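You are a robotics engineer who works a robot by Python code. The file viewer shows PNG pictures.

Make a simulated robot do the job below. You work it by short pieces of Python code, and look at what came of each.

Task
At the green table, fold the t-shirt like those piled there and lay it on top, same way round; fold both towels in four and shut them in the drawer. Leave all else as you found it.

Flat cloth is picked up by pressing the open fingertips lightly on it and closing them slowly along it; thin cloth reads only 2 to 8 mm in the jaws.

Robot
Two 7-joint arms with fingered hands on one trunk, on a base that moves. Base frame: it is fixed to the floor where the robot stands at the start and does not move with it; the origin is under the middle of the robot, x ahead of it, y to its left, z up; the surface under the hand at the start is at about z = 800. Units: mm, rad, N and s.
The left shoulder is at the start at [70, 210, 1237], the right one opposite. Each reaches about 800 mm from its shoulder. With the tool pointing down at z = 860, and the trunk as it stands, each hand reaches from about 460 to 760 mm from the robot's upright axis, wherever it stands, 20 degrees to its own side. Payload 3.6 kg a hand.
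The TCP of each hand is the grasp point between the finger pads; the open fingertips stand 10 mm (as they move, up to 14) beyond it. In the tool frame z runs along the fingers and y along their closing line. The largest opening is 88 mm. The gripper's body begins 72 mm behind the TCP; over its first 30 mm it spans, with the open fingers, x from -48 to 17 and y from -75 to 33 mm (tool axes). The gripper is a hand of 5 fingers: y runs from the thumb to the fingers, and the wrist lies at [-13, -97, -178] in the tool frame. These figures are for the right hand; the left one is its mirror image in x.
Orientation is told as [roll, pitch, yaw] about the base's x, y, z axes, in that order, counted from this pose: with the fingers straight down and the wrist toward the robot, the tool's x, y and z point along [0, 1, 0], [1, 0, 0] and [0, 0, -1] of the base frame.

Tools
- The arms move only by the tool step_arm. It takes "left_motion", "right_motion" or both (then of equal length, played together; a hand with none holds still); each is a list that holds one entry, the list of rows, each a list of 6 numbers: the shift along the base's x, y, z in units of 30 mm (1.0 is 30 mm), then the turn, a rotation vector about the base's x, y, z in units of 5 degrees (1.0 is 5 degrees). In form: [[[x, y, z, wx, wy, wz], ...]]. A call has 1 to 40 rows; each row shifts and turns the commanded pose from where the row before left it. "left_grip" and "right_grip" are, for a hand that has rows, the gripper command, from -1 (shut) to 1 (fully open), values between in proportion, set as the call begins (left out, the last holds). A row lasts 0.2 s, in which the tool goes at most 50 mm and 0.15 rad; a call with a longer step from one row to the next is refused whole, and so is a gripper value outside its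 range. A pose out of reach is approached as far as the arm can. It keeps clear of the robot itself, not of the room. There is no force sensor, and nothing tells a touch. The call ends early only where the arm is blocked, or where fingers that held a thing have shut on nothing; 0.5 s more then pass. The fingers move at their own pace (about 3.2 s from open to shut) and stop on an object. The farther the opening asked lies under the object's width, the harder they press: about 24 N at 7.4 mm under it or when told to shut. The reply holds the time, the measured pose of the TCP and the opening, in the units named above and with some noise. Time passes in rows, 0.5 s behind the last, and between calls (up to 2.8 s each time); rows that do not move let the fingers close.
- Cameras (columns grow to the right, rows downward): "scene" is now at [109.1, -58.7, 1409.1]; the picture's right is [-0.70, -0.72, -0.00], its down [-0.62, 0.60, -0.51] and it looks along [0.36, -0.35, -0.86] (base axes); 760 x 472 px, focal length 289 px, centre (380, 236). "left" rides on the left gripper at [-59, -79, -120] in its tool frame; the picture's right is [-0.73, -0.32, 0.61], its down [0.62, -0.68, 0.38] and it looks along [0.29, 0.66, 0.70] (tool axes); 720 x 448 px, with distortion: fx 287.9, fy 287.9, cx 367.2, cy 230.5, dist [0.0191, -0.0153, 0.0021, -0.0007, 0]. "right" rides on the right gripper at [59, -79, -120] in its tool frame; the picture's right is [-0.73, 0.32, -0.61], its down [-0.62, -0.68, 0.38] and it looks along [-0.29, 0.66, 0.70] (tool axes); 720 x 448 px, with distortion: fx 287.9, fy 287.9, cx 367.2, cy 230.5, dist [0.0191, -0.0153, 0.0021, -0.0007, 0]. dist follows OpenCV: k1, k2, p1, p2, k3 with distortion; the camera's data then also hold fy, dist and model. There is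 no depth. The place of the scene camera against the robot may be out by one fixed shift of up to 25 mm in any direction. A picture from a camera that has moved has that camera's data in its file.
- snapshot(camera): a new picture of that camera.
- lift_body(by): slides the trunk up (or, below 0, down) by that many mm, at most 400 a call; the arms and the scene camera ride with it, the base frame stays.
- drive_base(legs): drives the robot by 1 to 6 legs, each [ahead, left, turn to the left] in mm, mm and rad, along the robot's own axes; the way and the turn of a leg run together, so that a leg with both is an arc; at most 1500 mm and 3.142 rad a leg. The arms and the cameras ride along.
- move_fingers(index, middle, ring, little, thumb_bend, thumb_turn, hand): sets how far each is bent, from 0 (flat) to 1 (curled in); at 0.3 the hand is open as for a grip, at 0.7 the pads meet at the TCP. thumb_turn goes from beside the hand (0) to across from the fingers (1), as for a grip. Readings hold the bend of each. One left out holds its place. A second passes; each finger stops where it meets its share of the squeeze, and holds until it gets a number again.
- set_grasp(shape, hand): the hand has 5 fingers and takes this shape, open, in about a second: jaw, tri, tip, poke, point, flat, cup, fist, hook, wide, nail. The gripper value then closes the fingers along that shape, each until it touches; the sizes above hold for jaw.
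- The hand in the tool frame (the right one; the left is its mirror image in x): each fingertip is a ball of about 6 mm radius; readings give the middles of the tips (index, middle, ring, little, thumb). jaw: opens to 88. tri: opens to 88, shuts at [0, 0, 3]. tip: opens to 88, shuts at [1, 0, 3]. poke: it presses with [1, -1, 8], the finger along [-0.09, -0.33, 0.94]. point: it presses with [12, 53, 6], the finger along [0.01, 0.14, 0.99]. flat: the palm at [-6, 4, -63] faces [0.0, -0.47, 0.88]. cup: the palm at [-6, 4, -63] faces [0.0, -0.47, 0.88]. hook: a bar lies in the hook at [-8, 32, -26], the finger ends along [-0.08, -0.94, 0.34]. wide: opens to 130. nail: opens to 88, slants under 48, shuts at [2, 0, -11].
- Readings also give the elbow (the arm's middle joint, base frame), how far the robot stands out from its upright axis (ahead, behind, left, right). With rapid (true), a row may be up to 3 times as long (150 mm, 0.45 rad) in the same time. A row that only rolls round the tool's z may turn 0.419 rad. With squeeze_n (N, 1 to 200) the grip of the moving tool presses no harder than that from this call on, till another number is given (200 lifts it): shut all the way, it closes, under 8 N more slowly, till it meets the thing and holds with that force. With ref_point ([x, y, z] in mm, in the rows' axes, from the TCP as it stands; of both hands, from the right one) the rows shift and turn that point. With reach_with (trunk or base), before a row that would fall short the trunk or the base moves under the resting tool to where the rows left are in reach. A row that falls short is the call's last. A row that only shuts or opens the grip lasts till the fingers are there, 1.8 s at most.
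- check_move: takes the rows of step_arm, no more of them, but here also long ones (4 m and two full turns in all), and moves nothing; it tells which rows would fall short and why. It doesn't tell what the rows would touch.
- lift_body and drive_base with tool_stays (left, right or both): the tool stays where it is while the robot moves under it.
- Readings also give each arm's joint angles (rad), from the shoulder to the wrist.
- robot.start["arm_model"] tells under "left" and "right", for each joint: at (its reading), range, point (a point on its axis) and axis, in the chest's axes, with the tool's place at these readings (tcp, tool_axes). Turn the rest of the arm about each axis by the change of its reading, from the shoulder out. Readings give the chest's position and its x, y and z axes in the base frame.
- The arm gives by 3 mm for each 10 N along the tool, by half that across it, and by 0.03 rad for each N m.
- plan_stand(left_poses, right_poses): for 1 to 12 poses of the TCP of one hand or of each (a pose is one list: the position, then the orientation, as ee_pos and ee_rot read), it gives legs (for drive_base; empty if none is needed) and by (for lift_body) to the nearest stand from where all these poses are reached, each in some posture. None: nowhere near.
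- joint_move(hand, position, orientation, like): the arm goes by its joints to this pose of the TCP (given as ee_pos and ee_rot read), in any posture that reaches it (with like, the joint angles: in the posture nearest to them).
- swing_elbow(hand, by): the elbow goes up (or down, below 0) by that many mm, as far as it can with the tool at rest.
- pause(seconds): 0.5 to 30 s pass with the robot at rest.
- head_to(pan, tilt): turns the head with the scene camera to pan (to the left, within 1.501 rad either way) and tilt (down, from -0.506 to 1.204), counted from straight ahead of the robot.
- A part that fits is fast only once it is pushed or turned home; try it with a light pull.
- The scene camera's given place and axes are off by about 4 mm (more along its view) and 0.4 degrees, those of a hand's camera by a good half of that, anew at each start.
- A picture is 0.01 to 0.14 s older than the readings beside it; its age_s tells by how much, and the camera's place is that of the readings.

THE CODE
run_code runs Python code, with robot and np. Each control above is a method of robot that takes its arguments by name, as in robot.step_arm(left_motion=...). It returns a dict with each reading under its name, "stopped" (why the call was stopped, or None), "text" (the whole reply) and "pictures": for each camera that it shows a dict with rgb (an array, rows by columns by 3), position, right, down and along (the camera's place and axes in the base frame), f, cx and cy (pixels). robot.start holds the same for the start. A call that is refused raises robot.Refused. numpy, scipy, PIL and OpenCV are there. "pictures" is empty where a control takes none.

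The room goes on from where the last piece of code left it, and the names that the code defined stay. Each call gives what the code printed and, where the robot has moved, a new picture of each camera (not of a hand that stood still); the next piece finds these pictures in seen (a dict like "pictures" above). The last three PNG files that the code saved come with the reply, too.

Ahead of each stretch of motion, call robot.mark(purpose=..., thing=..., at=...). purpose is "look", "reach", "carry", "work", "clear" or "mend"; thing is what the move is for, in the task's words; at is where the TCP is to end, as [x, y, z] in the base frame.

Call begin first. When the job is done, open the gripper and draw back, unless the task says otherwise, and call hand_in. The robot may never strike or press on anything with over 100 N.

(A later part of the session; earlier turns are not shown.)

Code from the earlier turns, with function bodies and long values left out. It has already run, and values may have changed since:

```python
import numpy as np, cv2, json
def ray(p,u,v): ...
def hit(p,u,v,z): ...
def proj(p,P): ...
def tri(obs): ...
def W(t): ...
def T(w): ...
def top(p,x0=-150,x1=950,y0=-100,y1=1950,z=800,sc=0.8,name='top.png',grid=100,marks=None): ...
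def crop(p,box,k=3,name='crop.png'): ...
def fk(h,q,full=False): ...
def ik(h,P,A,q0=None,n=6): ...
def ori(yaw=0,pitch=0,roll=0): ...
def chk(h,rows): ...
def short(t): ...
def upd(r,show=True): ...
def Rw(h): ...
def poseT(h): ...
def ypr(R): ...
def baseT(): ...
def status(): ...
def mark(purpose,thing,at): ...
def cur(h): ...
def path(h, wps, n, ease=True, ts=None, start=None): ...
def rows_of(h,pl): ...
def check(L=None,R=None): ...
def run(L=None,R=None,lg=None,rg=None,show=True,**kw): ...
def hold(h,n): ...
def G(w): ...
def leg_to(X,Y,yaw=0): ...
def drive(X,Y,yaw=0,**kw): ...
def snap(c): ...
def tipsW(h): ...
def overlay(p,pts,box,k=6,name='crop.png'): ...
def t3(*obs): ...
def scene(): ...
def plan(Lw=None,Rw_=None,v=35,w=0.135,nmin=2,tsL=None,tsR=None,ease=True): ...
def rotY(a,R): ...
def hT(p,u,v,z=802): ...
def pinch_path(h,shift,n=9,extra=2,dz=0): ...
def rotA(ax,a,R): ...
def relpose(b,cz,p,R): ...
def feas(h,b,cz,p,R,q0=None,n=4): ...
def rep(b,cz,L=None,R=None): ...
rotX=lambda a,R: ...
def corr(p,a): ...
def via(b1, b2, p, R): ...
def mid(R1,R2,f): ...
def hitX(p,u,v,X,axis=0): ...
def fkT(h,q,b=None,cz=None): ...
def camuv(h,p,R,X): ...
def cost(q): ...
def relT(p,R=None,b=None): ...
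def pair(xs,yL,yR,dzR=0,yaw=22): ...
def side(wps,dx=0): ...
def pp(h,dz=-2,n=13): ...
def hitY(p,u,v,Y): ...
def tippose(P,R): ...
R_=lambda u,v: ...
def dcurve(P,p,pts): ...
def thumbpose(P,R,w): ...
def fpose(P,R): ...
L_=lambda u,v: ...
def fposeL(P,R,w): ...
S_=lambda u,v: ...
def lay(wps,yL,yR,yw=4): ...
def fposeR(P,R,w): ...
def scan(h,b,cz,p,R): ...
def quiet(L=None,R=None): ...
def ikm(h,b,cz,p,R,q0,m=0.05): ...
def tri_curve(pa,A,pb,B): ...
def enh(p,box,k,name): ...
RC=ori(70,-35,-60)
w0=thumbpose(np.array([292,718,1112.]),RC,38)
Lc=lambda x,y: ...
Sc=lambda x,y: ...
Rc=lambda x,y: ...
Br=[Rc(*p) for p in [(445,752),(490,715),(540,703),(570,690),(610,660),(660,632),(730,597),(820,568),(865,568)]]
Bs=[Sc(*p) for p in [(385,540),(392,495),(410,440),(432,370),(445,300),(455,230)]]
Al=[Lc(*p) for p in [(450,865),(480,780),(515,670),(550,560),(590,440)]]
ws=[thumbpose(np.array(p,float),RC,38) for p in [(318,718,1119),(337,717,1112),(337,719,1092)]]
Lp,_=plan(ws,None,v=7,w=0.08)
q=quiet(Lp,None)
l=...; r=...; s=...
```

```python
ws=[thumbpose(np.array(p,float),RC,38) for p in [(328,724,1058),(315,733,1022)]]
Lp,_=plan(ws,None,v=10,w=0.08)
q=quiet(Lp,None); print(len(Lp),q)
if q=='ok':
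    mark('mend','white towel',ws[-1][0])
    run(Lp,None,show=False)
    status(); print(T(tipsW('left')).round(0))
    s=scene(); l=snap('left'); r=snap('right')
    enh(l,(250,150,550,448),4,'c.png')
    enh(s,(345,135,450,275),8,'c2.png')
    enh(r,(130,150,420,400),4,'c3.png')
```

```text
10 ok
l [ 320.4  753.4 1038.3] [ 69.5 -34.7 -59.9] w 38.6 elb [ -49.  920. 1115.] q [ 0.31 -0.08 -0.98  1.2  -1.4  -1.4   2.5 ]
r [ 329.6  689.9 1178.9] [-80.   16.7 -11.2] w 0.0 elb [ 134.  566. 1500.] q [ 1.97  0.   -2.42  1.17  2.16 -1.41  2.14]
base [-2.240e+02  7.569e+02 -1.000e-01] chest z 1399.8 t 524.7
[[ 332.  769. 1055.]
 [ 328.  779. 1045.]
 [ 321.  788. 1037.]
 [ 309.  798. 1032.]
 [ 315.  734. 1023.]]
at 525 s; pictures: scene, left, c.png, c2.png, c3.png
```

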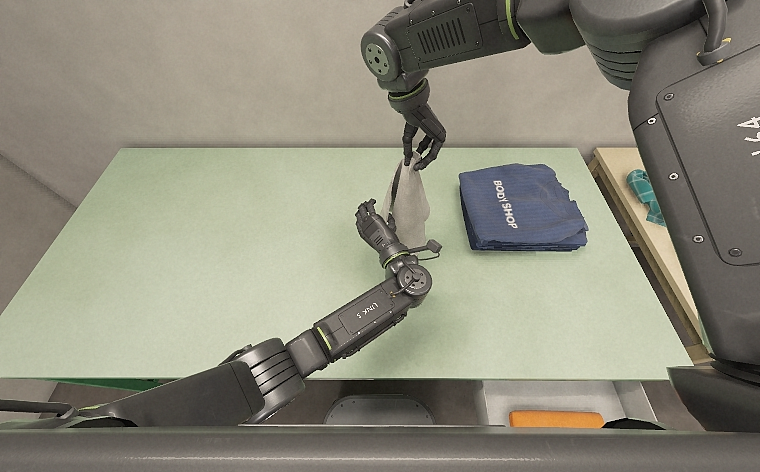

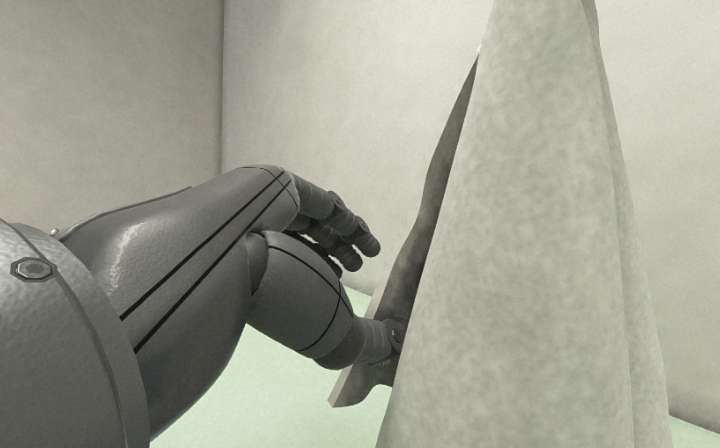

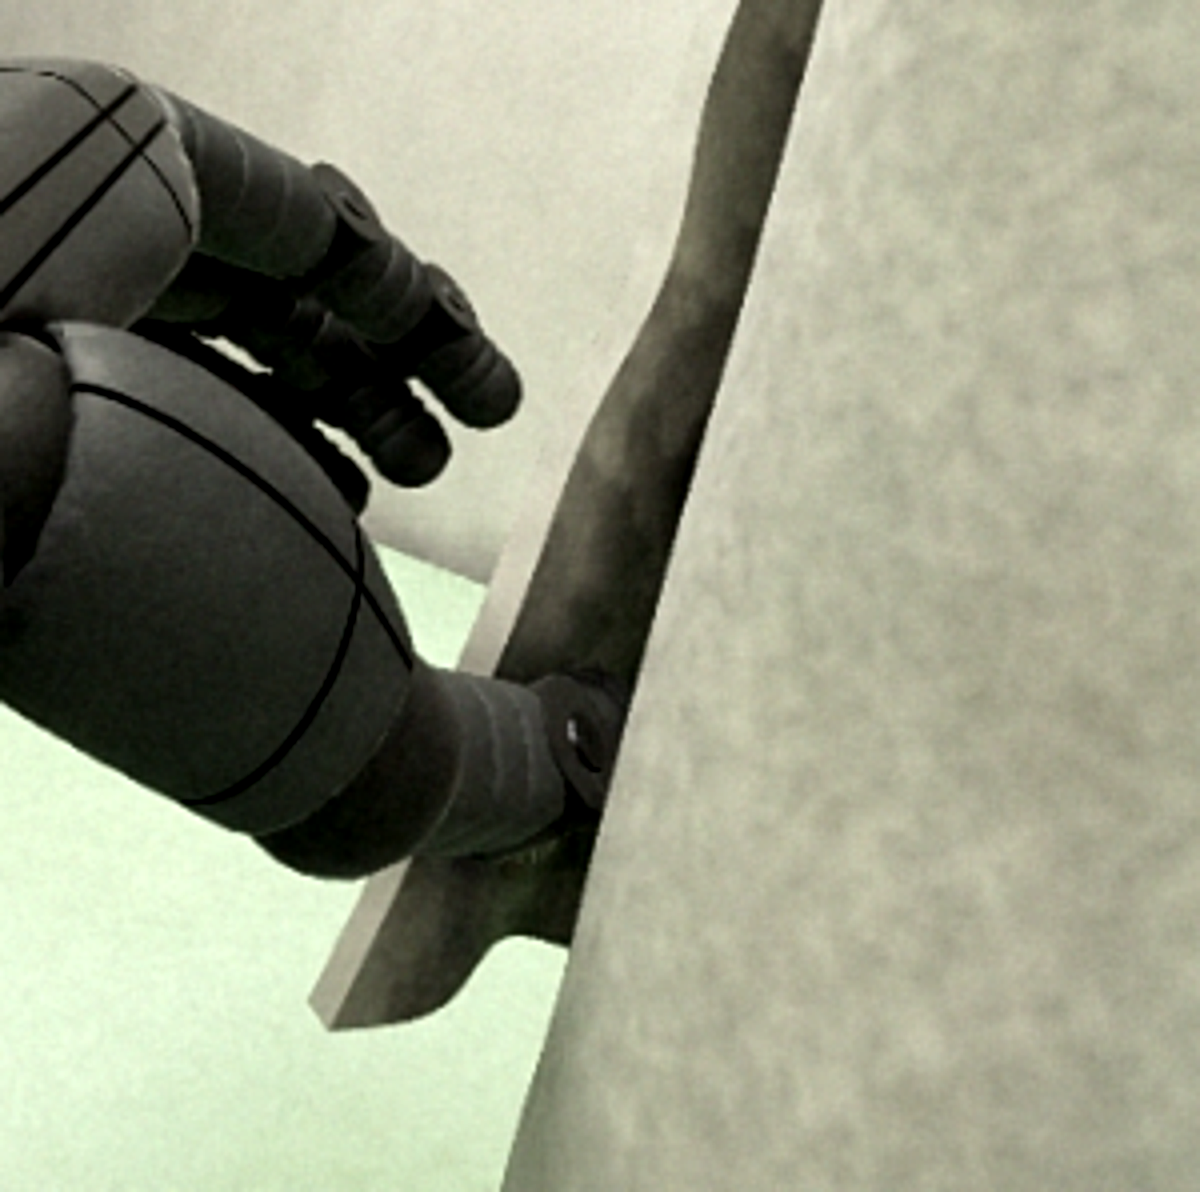

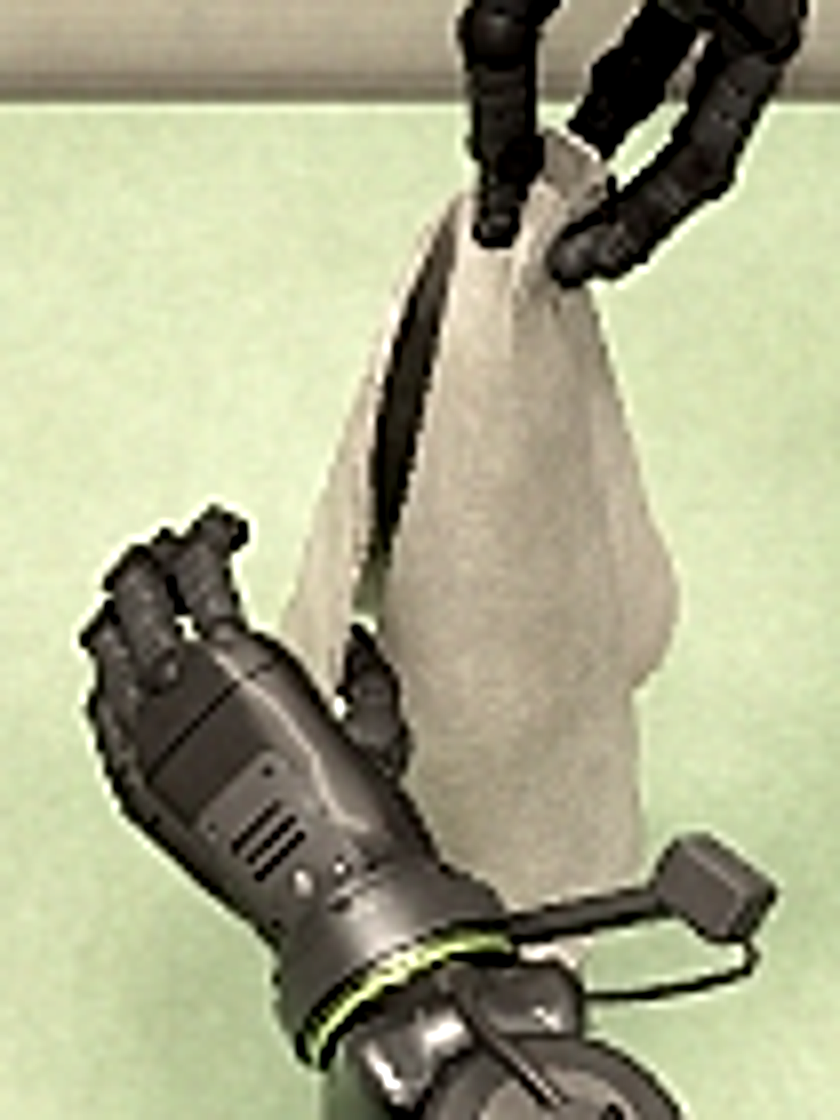

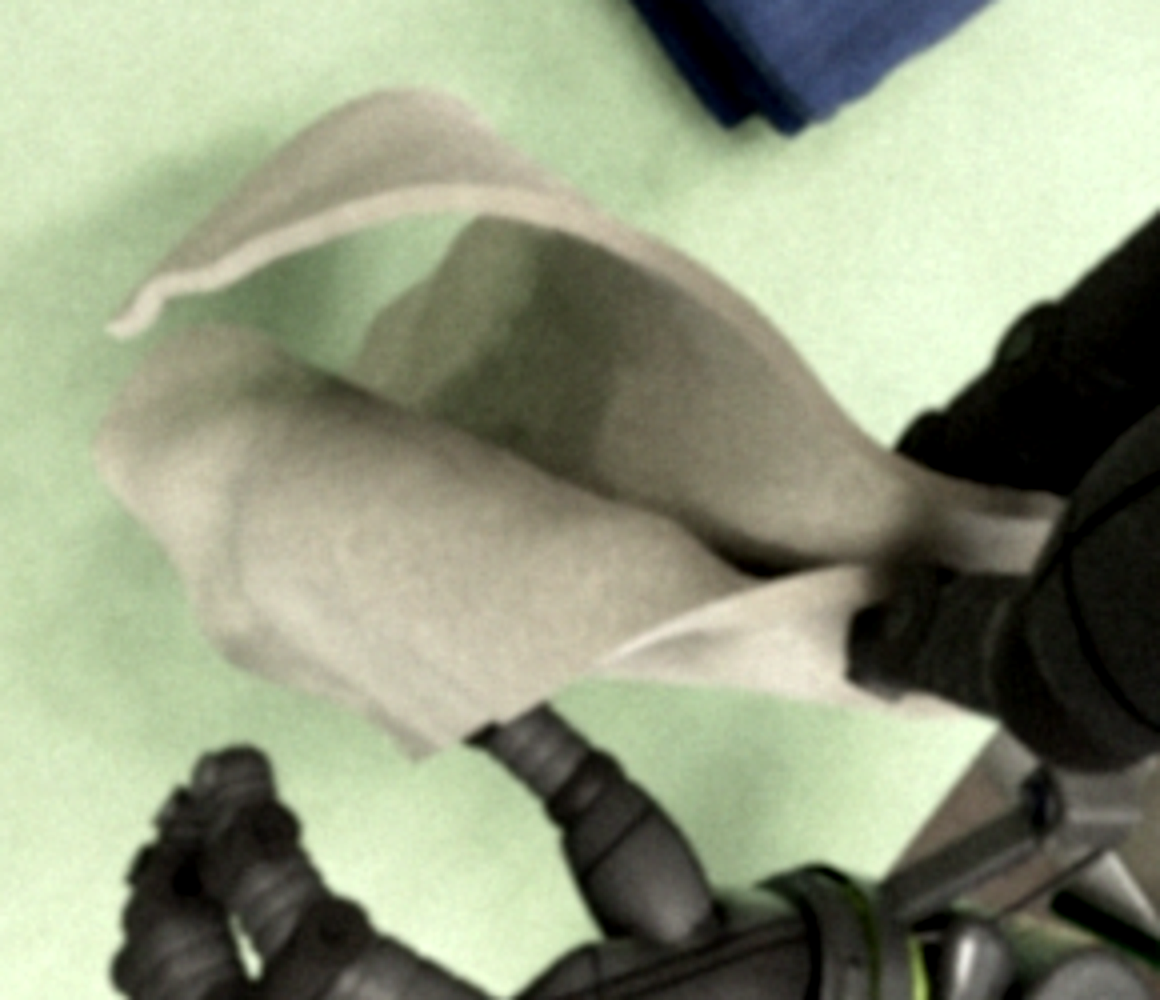

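```python
wsq=[33,27,22,16,11,6,4,4,4]
Lp=[thumbpose(np.array([315,733,1022.])+np.array([1,7,0.])*min(1,(i+1)/6),RC,w) for i,w in enumerate(wsq)]
print(type(Lp[0]), type(_) )
q=quiet(Lp,None); print(q)
if q=='ok':
    mark('mend','white towel',Lp[-1][0])
    run(Lp,None,lg=-1,show=False)
    status(); print(T(tipsW('left')).round(0))
    s=scene(); l=snap('left'); r=snap('right')
    enh(l,(250,150,550,448),4,'c.png')
    enh(r,(130,150,420,400),4,'c3.png')
```

```text
<class 'tuple'> <class 'NoneType'>
ok
l [ 316.7  747.8 1029. ] [ 69.5 -34.7 -59.9] w 0.0 elb [ -49.  914. 1116.] q [ 0.31 -0.1  -0.99  1.14 -1.41 -1.4   2.54]
r [ 329.6  689.9 1178.8] [-80.   16.7 -11.2] w 0.0 elb [ 134.  566. 1499.] q [ 1.97  0.   -2.42  1.17  2.16 -1.41  2.14]
base [-2.240e+02  7.569e+02 -1.000e-01] chest z 1399.8 t 529.3
[[ 321.  747. 1031.]
 [ 319.  753. 1023.]
 [ 310.  761. 1011.]
 [ 297.  771. 1008.]
 [ 315.  739. 1021.]]
at 529 s; pictures: scene, left, c.png, c3.png
```

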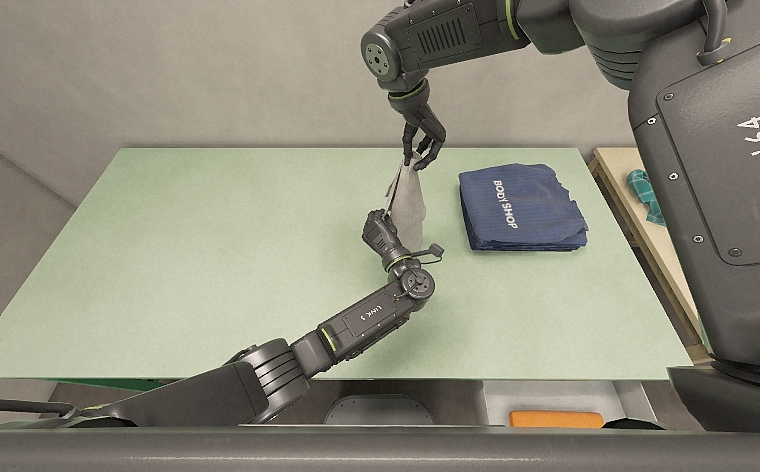

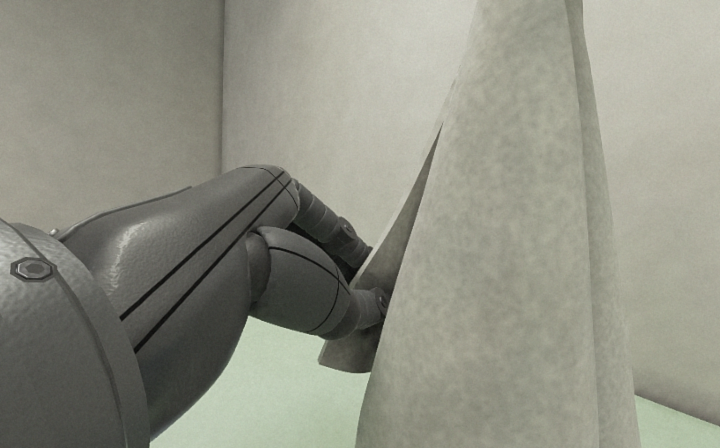

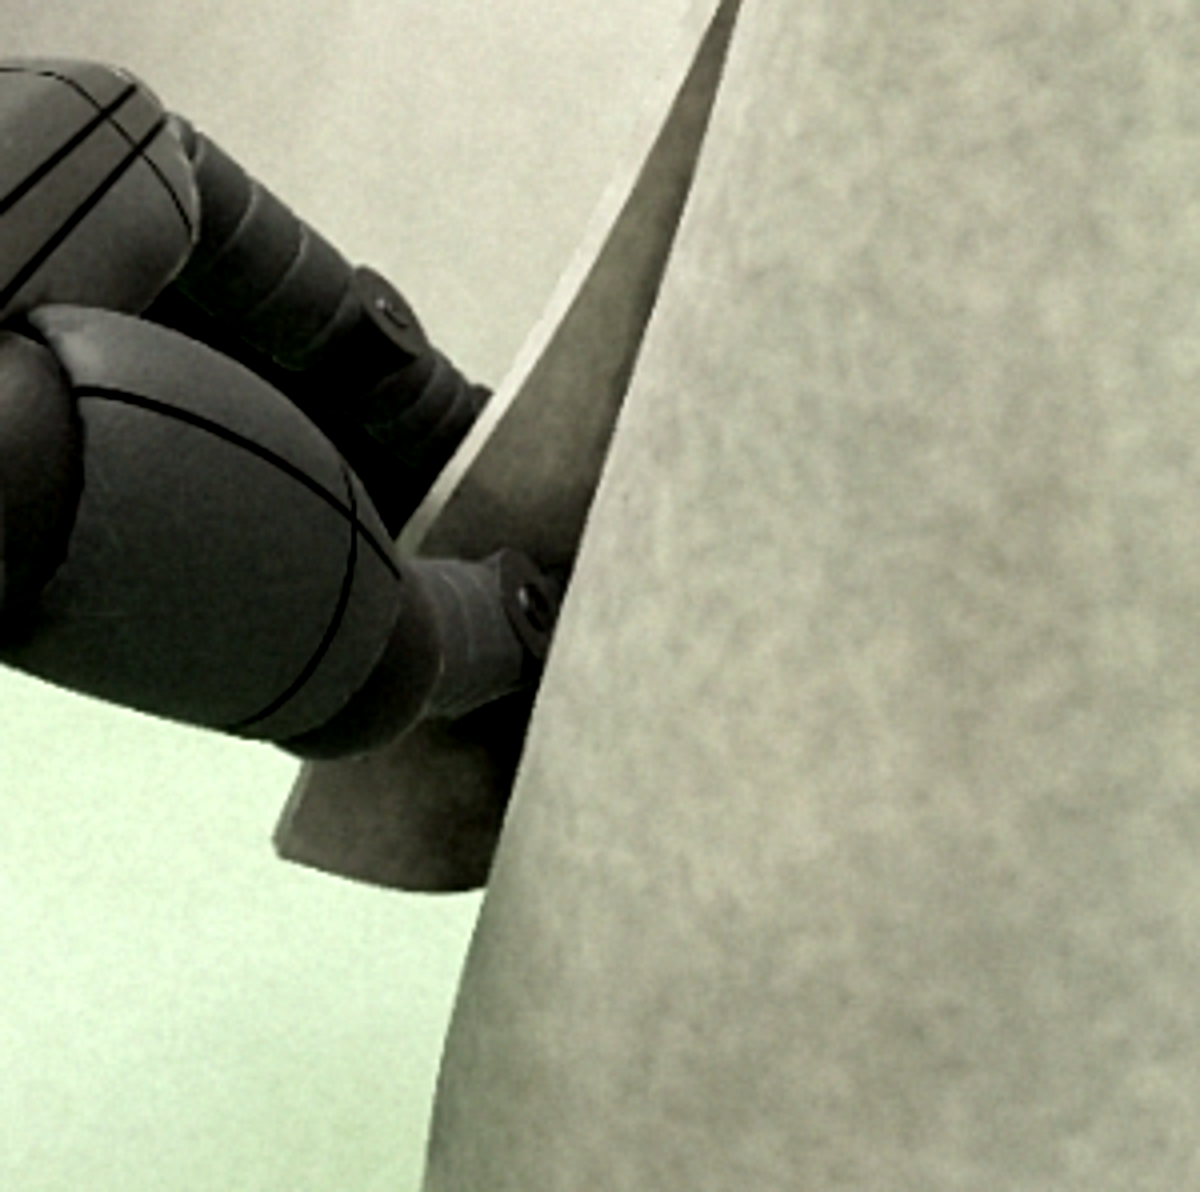

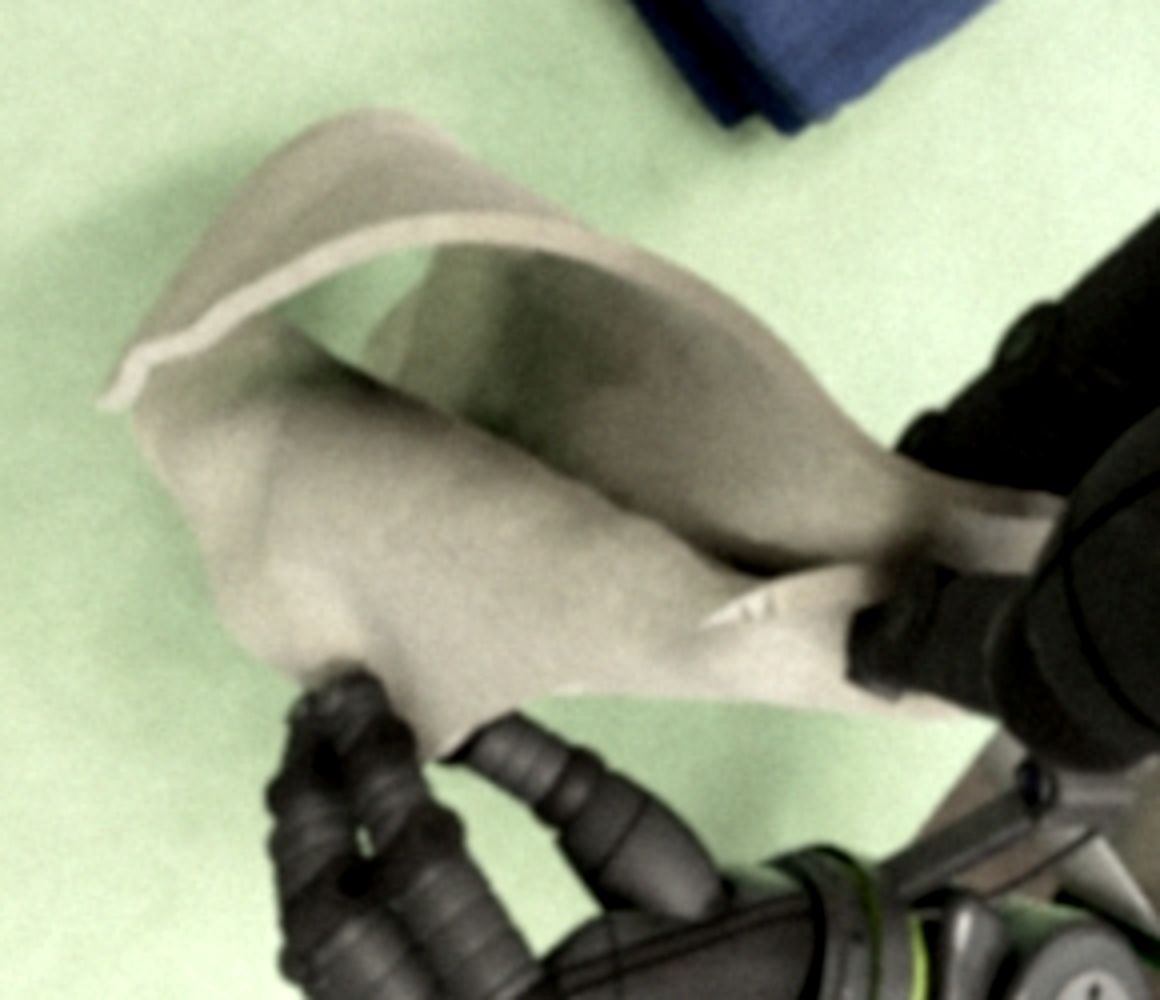

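```python
Rw_=[(np.array([325,680,1175.]),ori(-50,8,-10)),(np.array([315,668,1168.]),ori(-17,-4,-8)),(np.array([305,665,1160.]),ori(5,-12,0))]
Lw=[(np.array([303,772,1045.]),ori(50,-27,-58)),(np.array([303,812,1085.]),ori(20,-16,-38)),(np.array([302,841,1160.]),ori(-3,-12,0))]
Lp,Rp=plan(Lw,Rw_,v=20,w=0.11,tsL=[0.35,0.68,1],tsR=[0.35,0.68,1])
d=[np.linalg.norm(a[0]-b_[0]) for a,b_ in zip(Lp,Rp)]
q=quiet(Lp,Rp); print(len(Lp),q,np.round(d))
if q=='ok' and max(d)<181:
    mark('mend','white towel',Lw[-1][0])
    run(Lp,Rp,show=False)
    status()
```

```text
23 ok [161. 162. 162. 162. 162. 161. 161. 161. 161. 161. 162. 163. 165. 166.
 167. 167. 168. 168. 170. 171. 173. 174. 176.]
l [ 302.8  841.4 1161.1] [ -3.  -11.7  -0.2] w 0.0 elb [  83. 1141. 1307.] q [ 1.18  0.69 -1.42  2.08  0.44 -1.42  1.35]
r [ 303.7  666.1 1161.2] [  4.8 -11.9   0.2] w 0.0 elb [ 104.  398. 1464.] q [ 1.88  0.59 -2.22  2.09  0.57 -1.07  1.87]
base [-2.240e+02  7.569e+02 -1.000e-01] chest z 1399.1 t 535.3
at 535 s; pictures: scene, right, left
```

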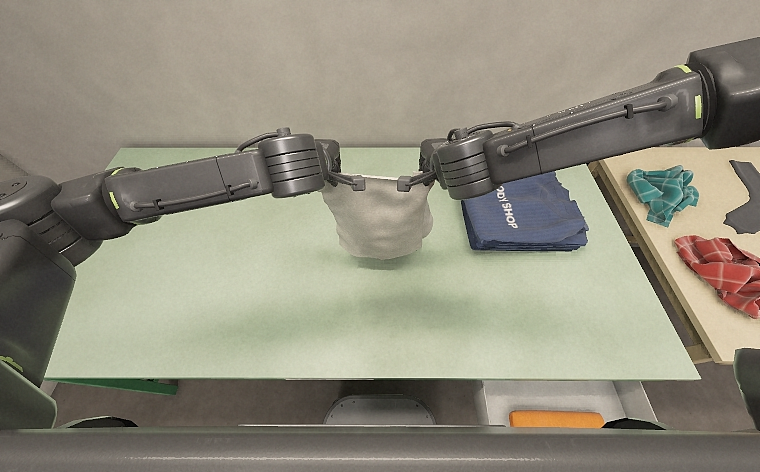

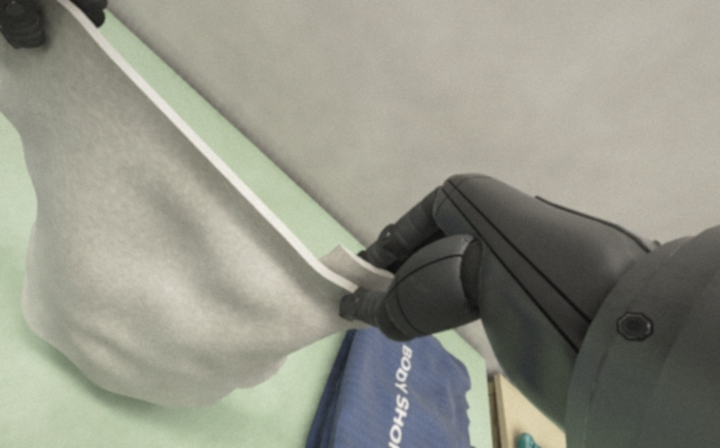

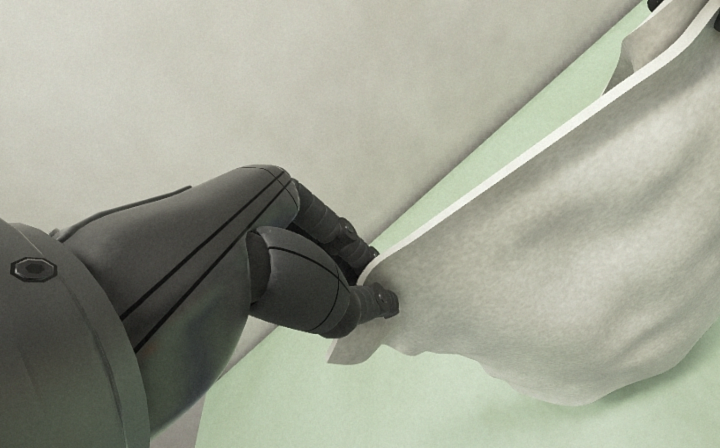

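```python
s=scene(); l=snap('left'); r=snap('right')
enh(l,(300,0,720,448),3,'c.png')
enh(s,(300,150,460,285),7,'c2.png')
enh(r,(0,0,450,448),3,'c3.png')
```

```text
at 538 s; pictures: c.png, c2.png, c3.png
```

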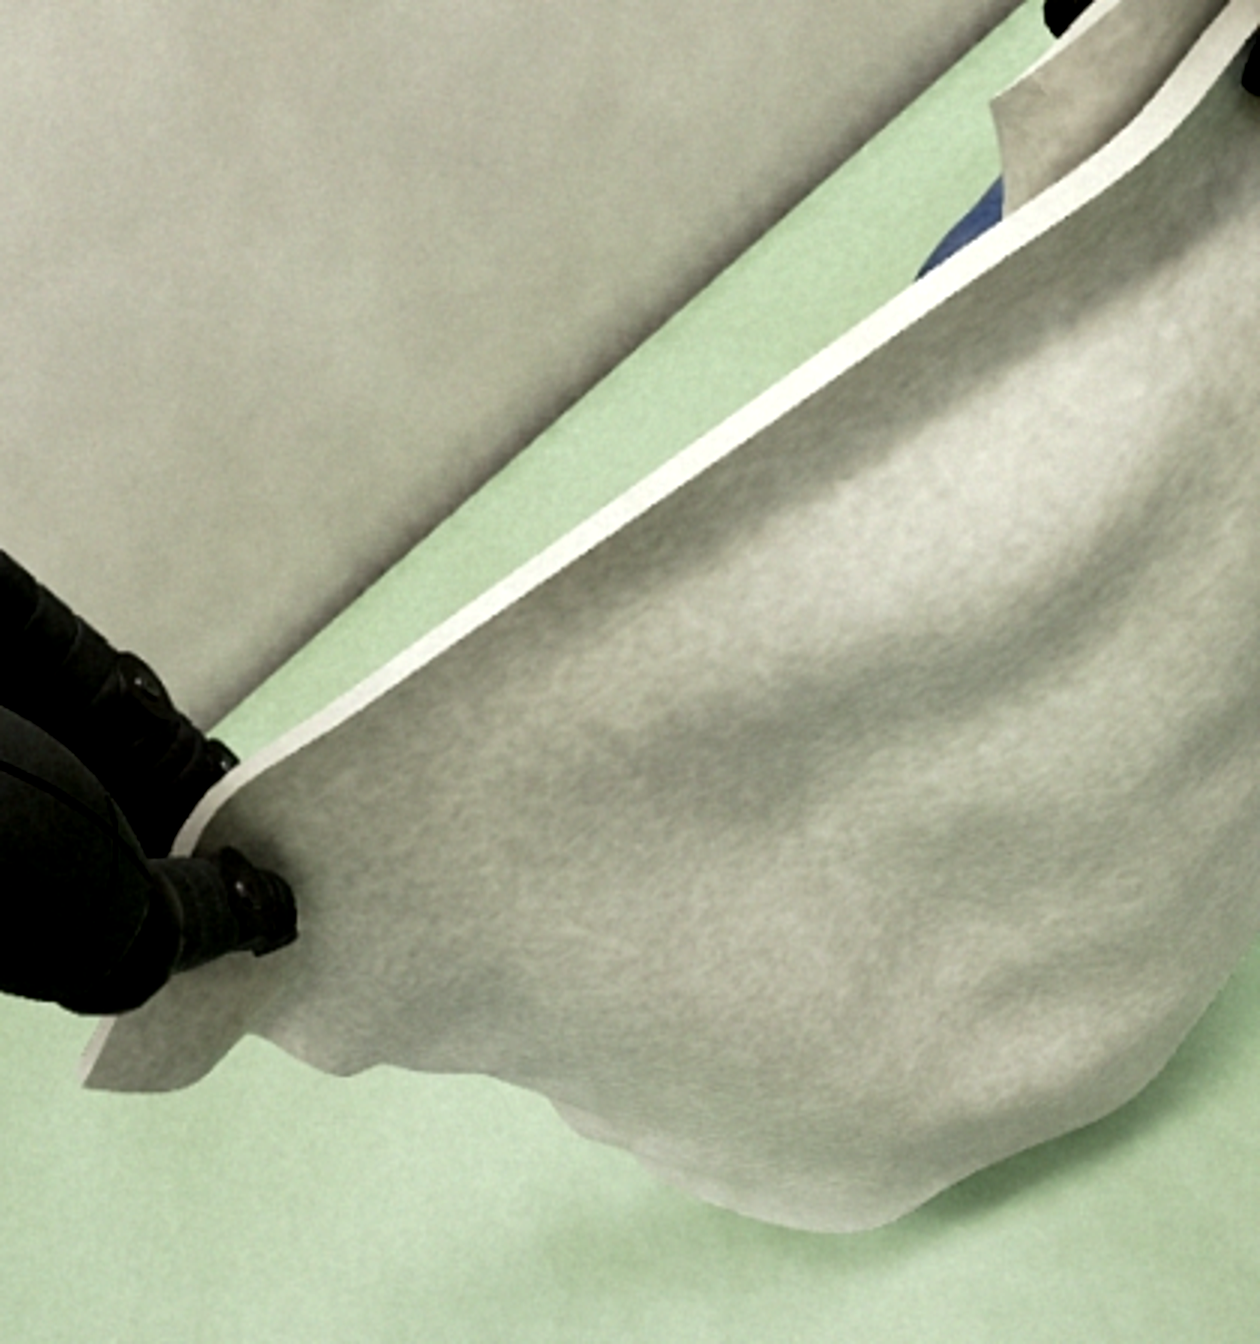

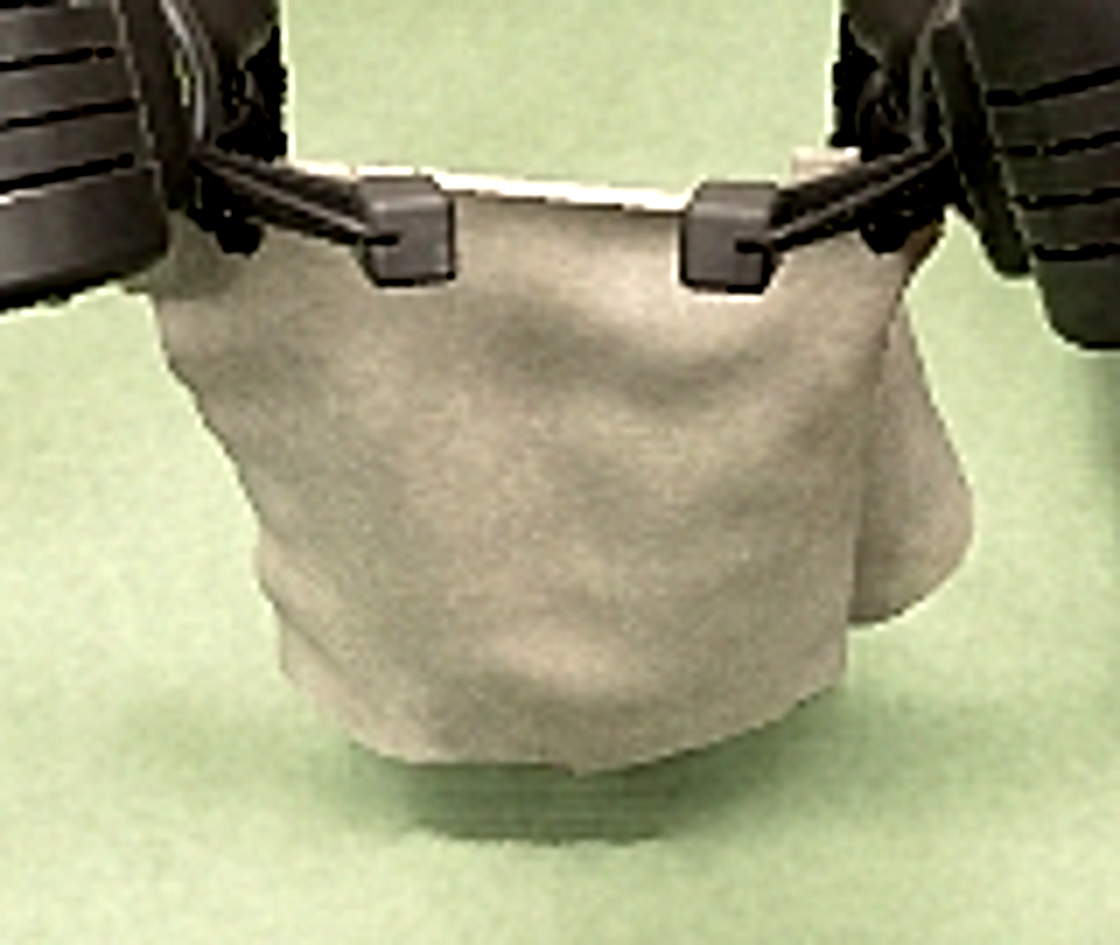

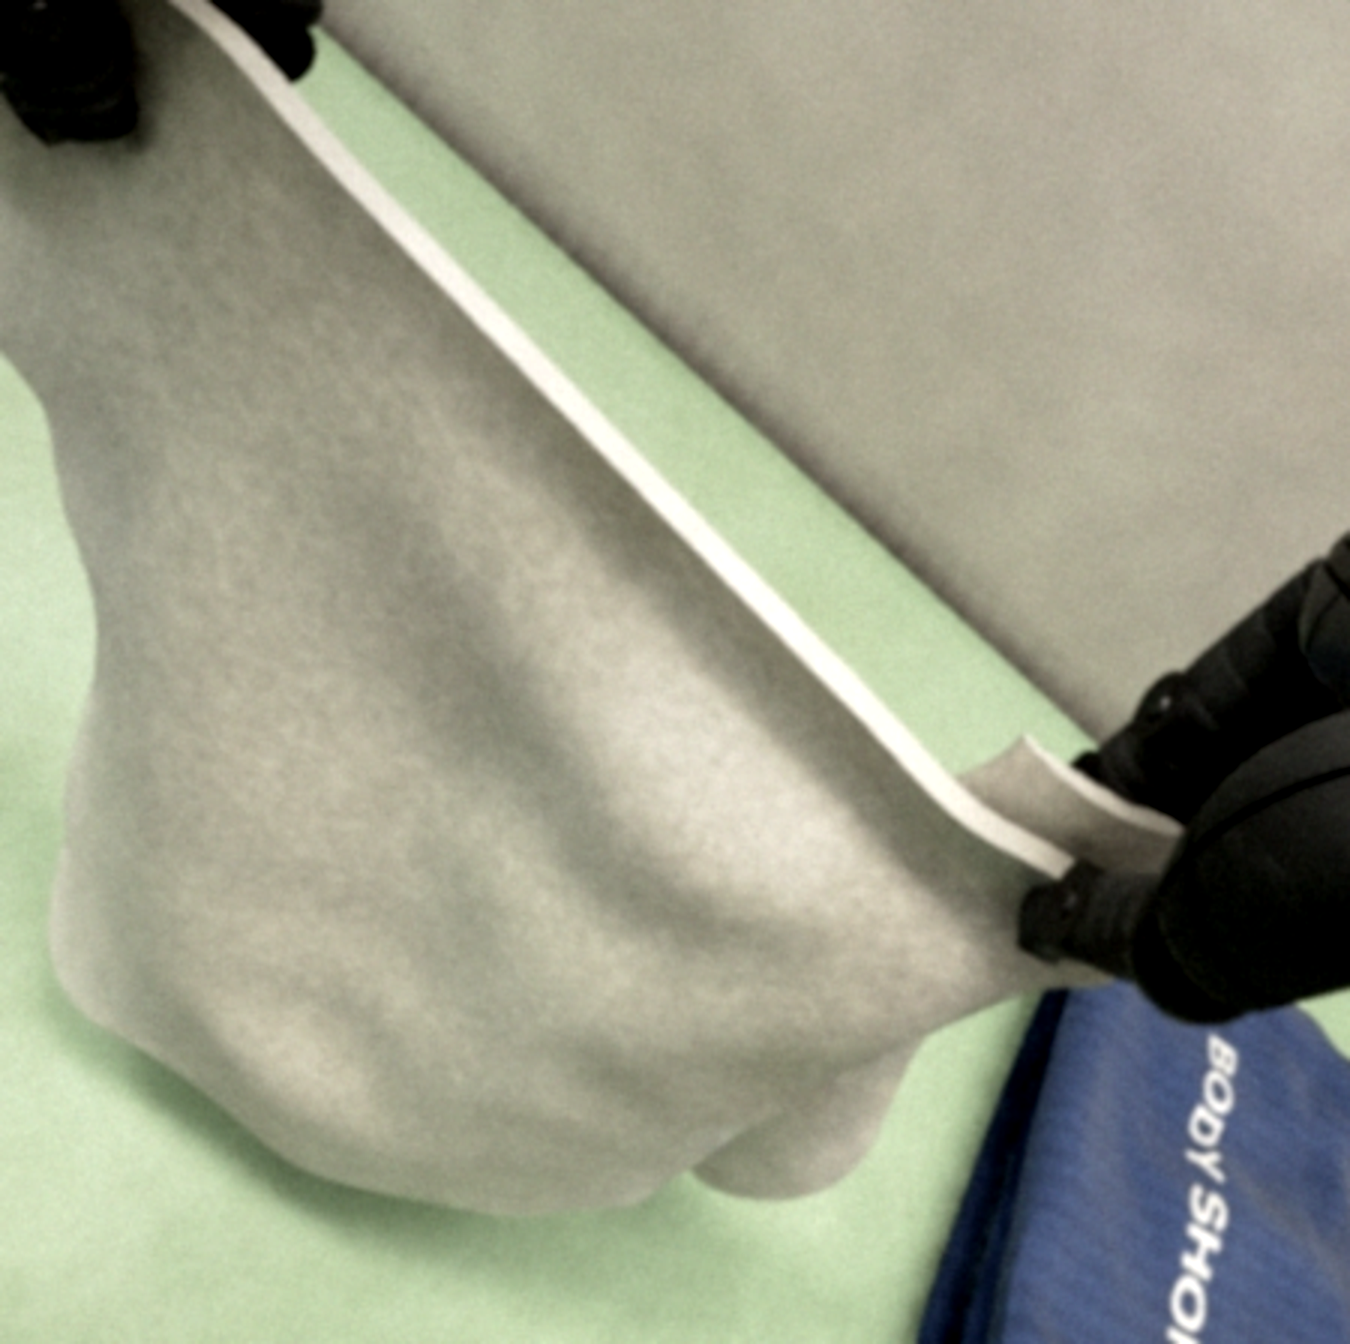

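```python
def pairw(X,z,pt,yL=921,yR=744,yw=4): return (np.array([X,yL,z],float),ori(-yw,pt,0)),(np.array([X,yR,z],float),ori(yw,pt,0))
wp=[pairw(400,1130,-14,895,718),pairw(425,1065,-14),pairw(370,1005,-14),pairw(285,920,-14),pairw(205,850,-14),pairw(165,826,-14)]
Lp,Rp=plan([w[0] for w in wp],[w[1] for w in wp],v=24,w=0.1)
q=quiet(Lp,Rp); print(len(Lp),q)
if q=='ok':
    mark('mend','white towel',wp[-1][0][0])
    run(Lp,Rp,show=False)
    status()
    s=scene(); l=snap('left'); r=snap('right')
    enh(s,(260,170,480,340),6,'c2.png')
```

```text
34 ok
l [167.  921.5 828.1] [ -4.1 -13.7   0.1] w 0.0 elb [ -62. 1147. 1167.] q [ 0.38  0.71 -1.52  1.58 -0.62 -0.89  1.87]
r [164.  746.6 828.4] [  3.8 -14.3   0.3] w 0.0 elb [  39.  500. 1167.] q [ 0.74  0.24 -2.08  1.42 -0.29 -1.24  2.13]
base [-2.240e+02  7.569e+02 -1.000e-01] chest z 1399.5 t 546.5
at 546 s; pictures: scene, right, left, c2.png
```

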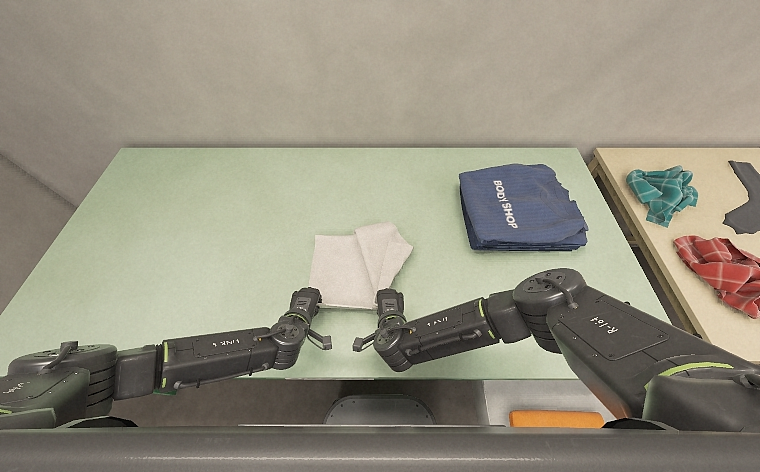

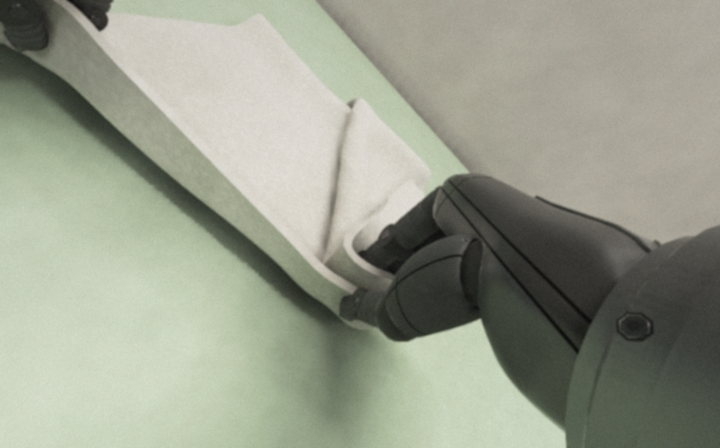

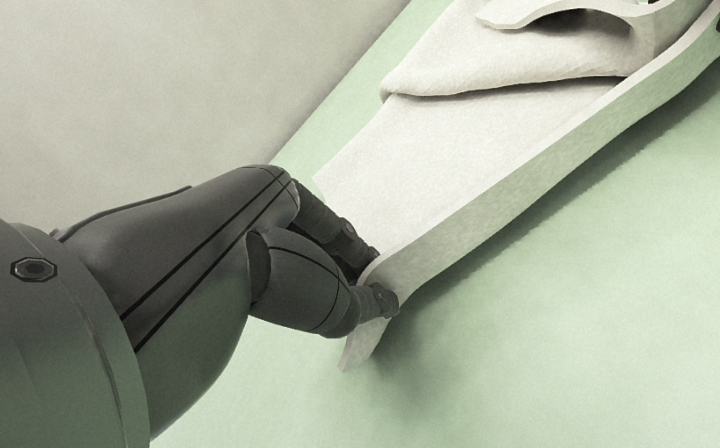

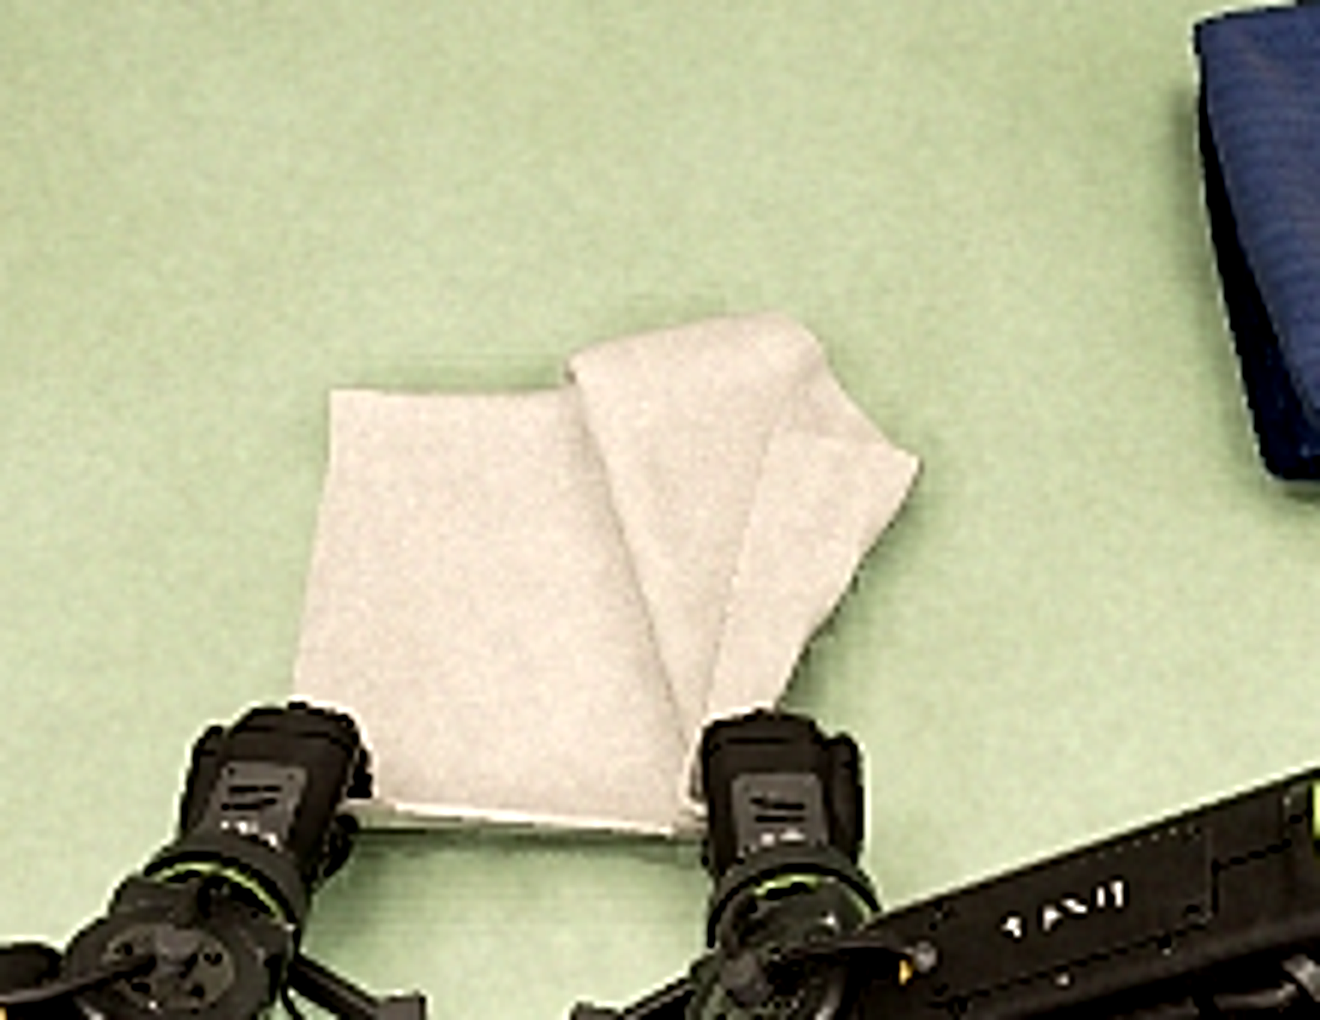

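```python
s=scene(); l=snap('left'); r=snap('right')
enh(l,(370,0,720,130),4,'c.png')
enh(r,(290,80,460,320),5,'c3.png')
top(s,80,520,600,1020,z=812,sc=2.5,grid=50)
print(T(l['position']).round(0), T(r['position']).round(0), T(s['position']).round(0))
```

```text
[ 58. 870. 926.] [ 54. 798. 926.] [ -98.  753. 1575.]
at 546 s; pictures: c.png, c3.png, top.png
```

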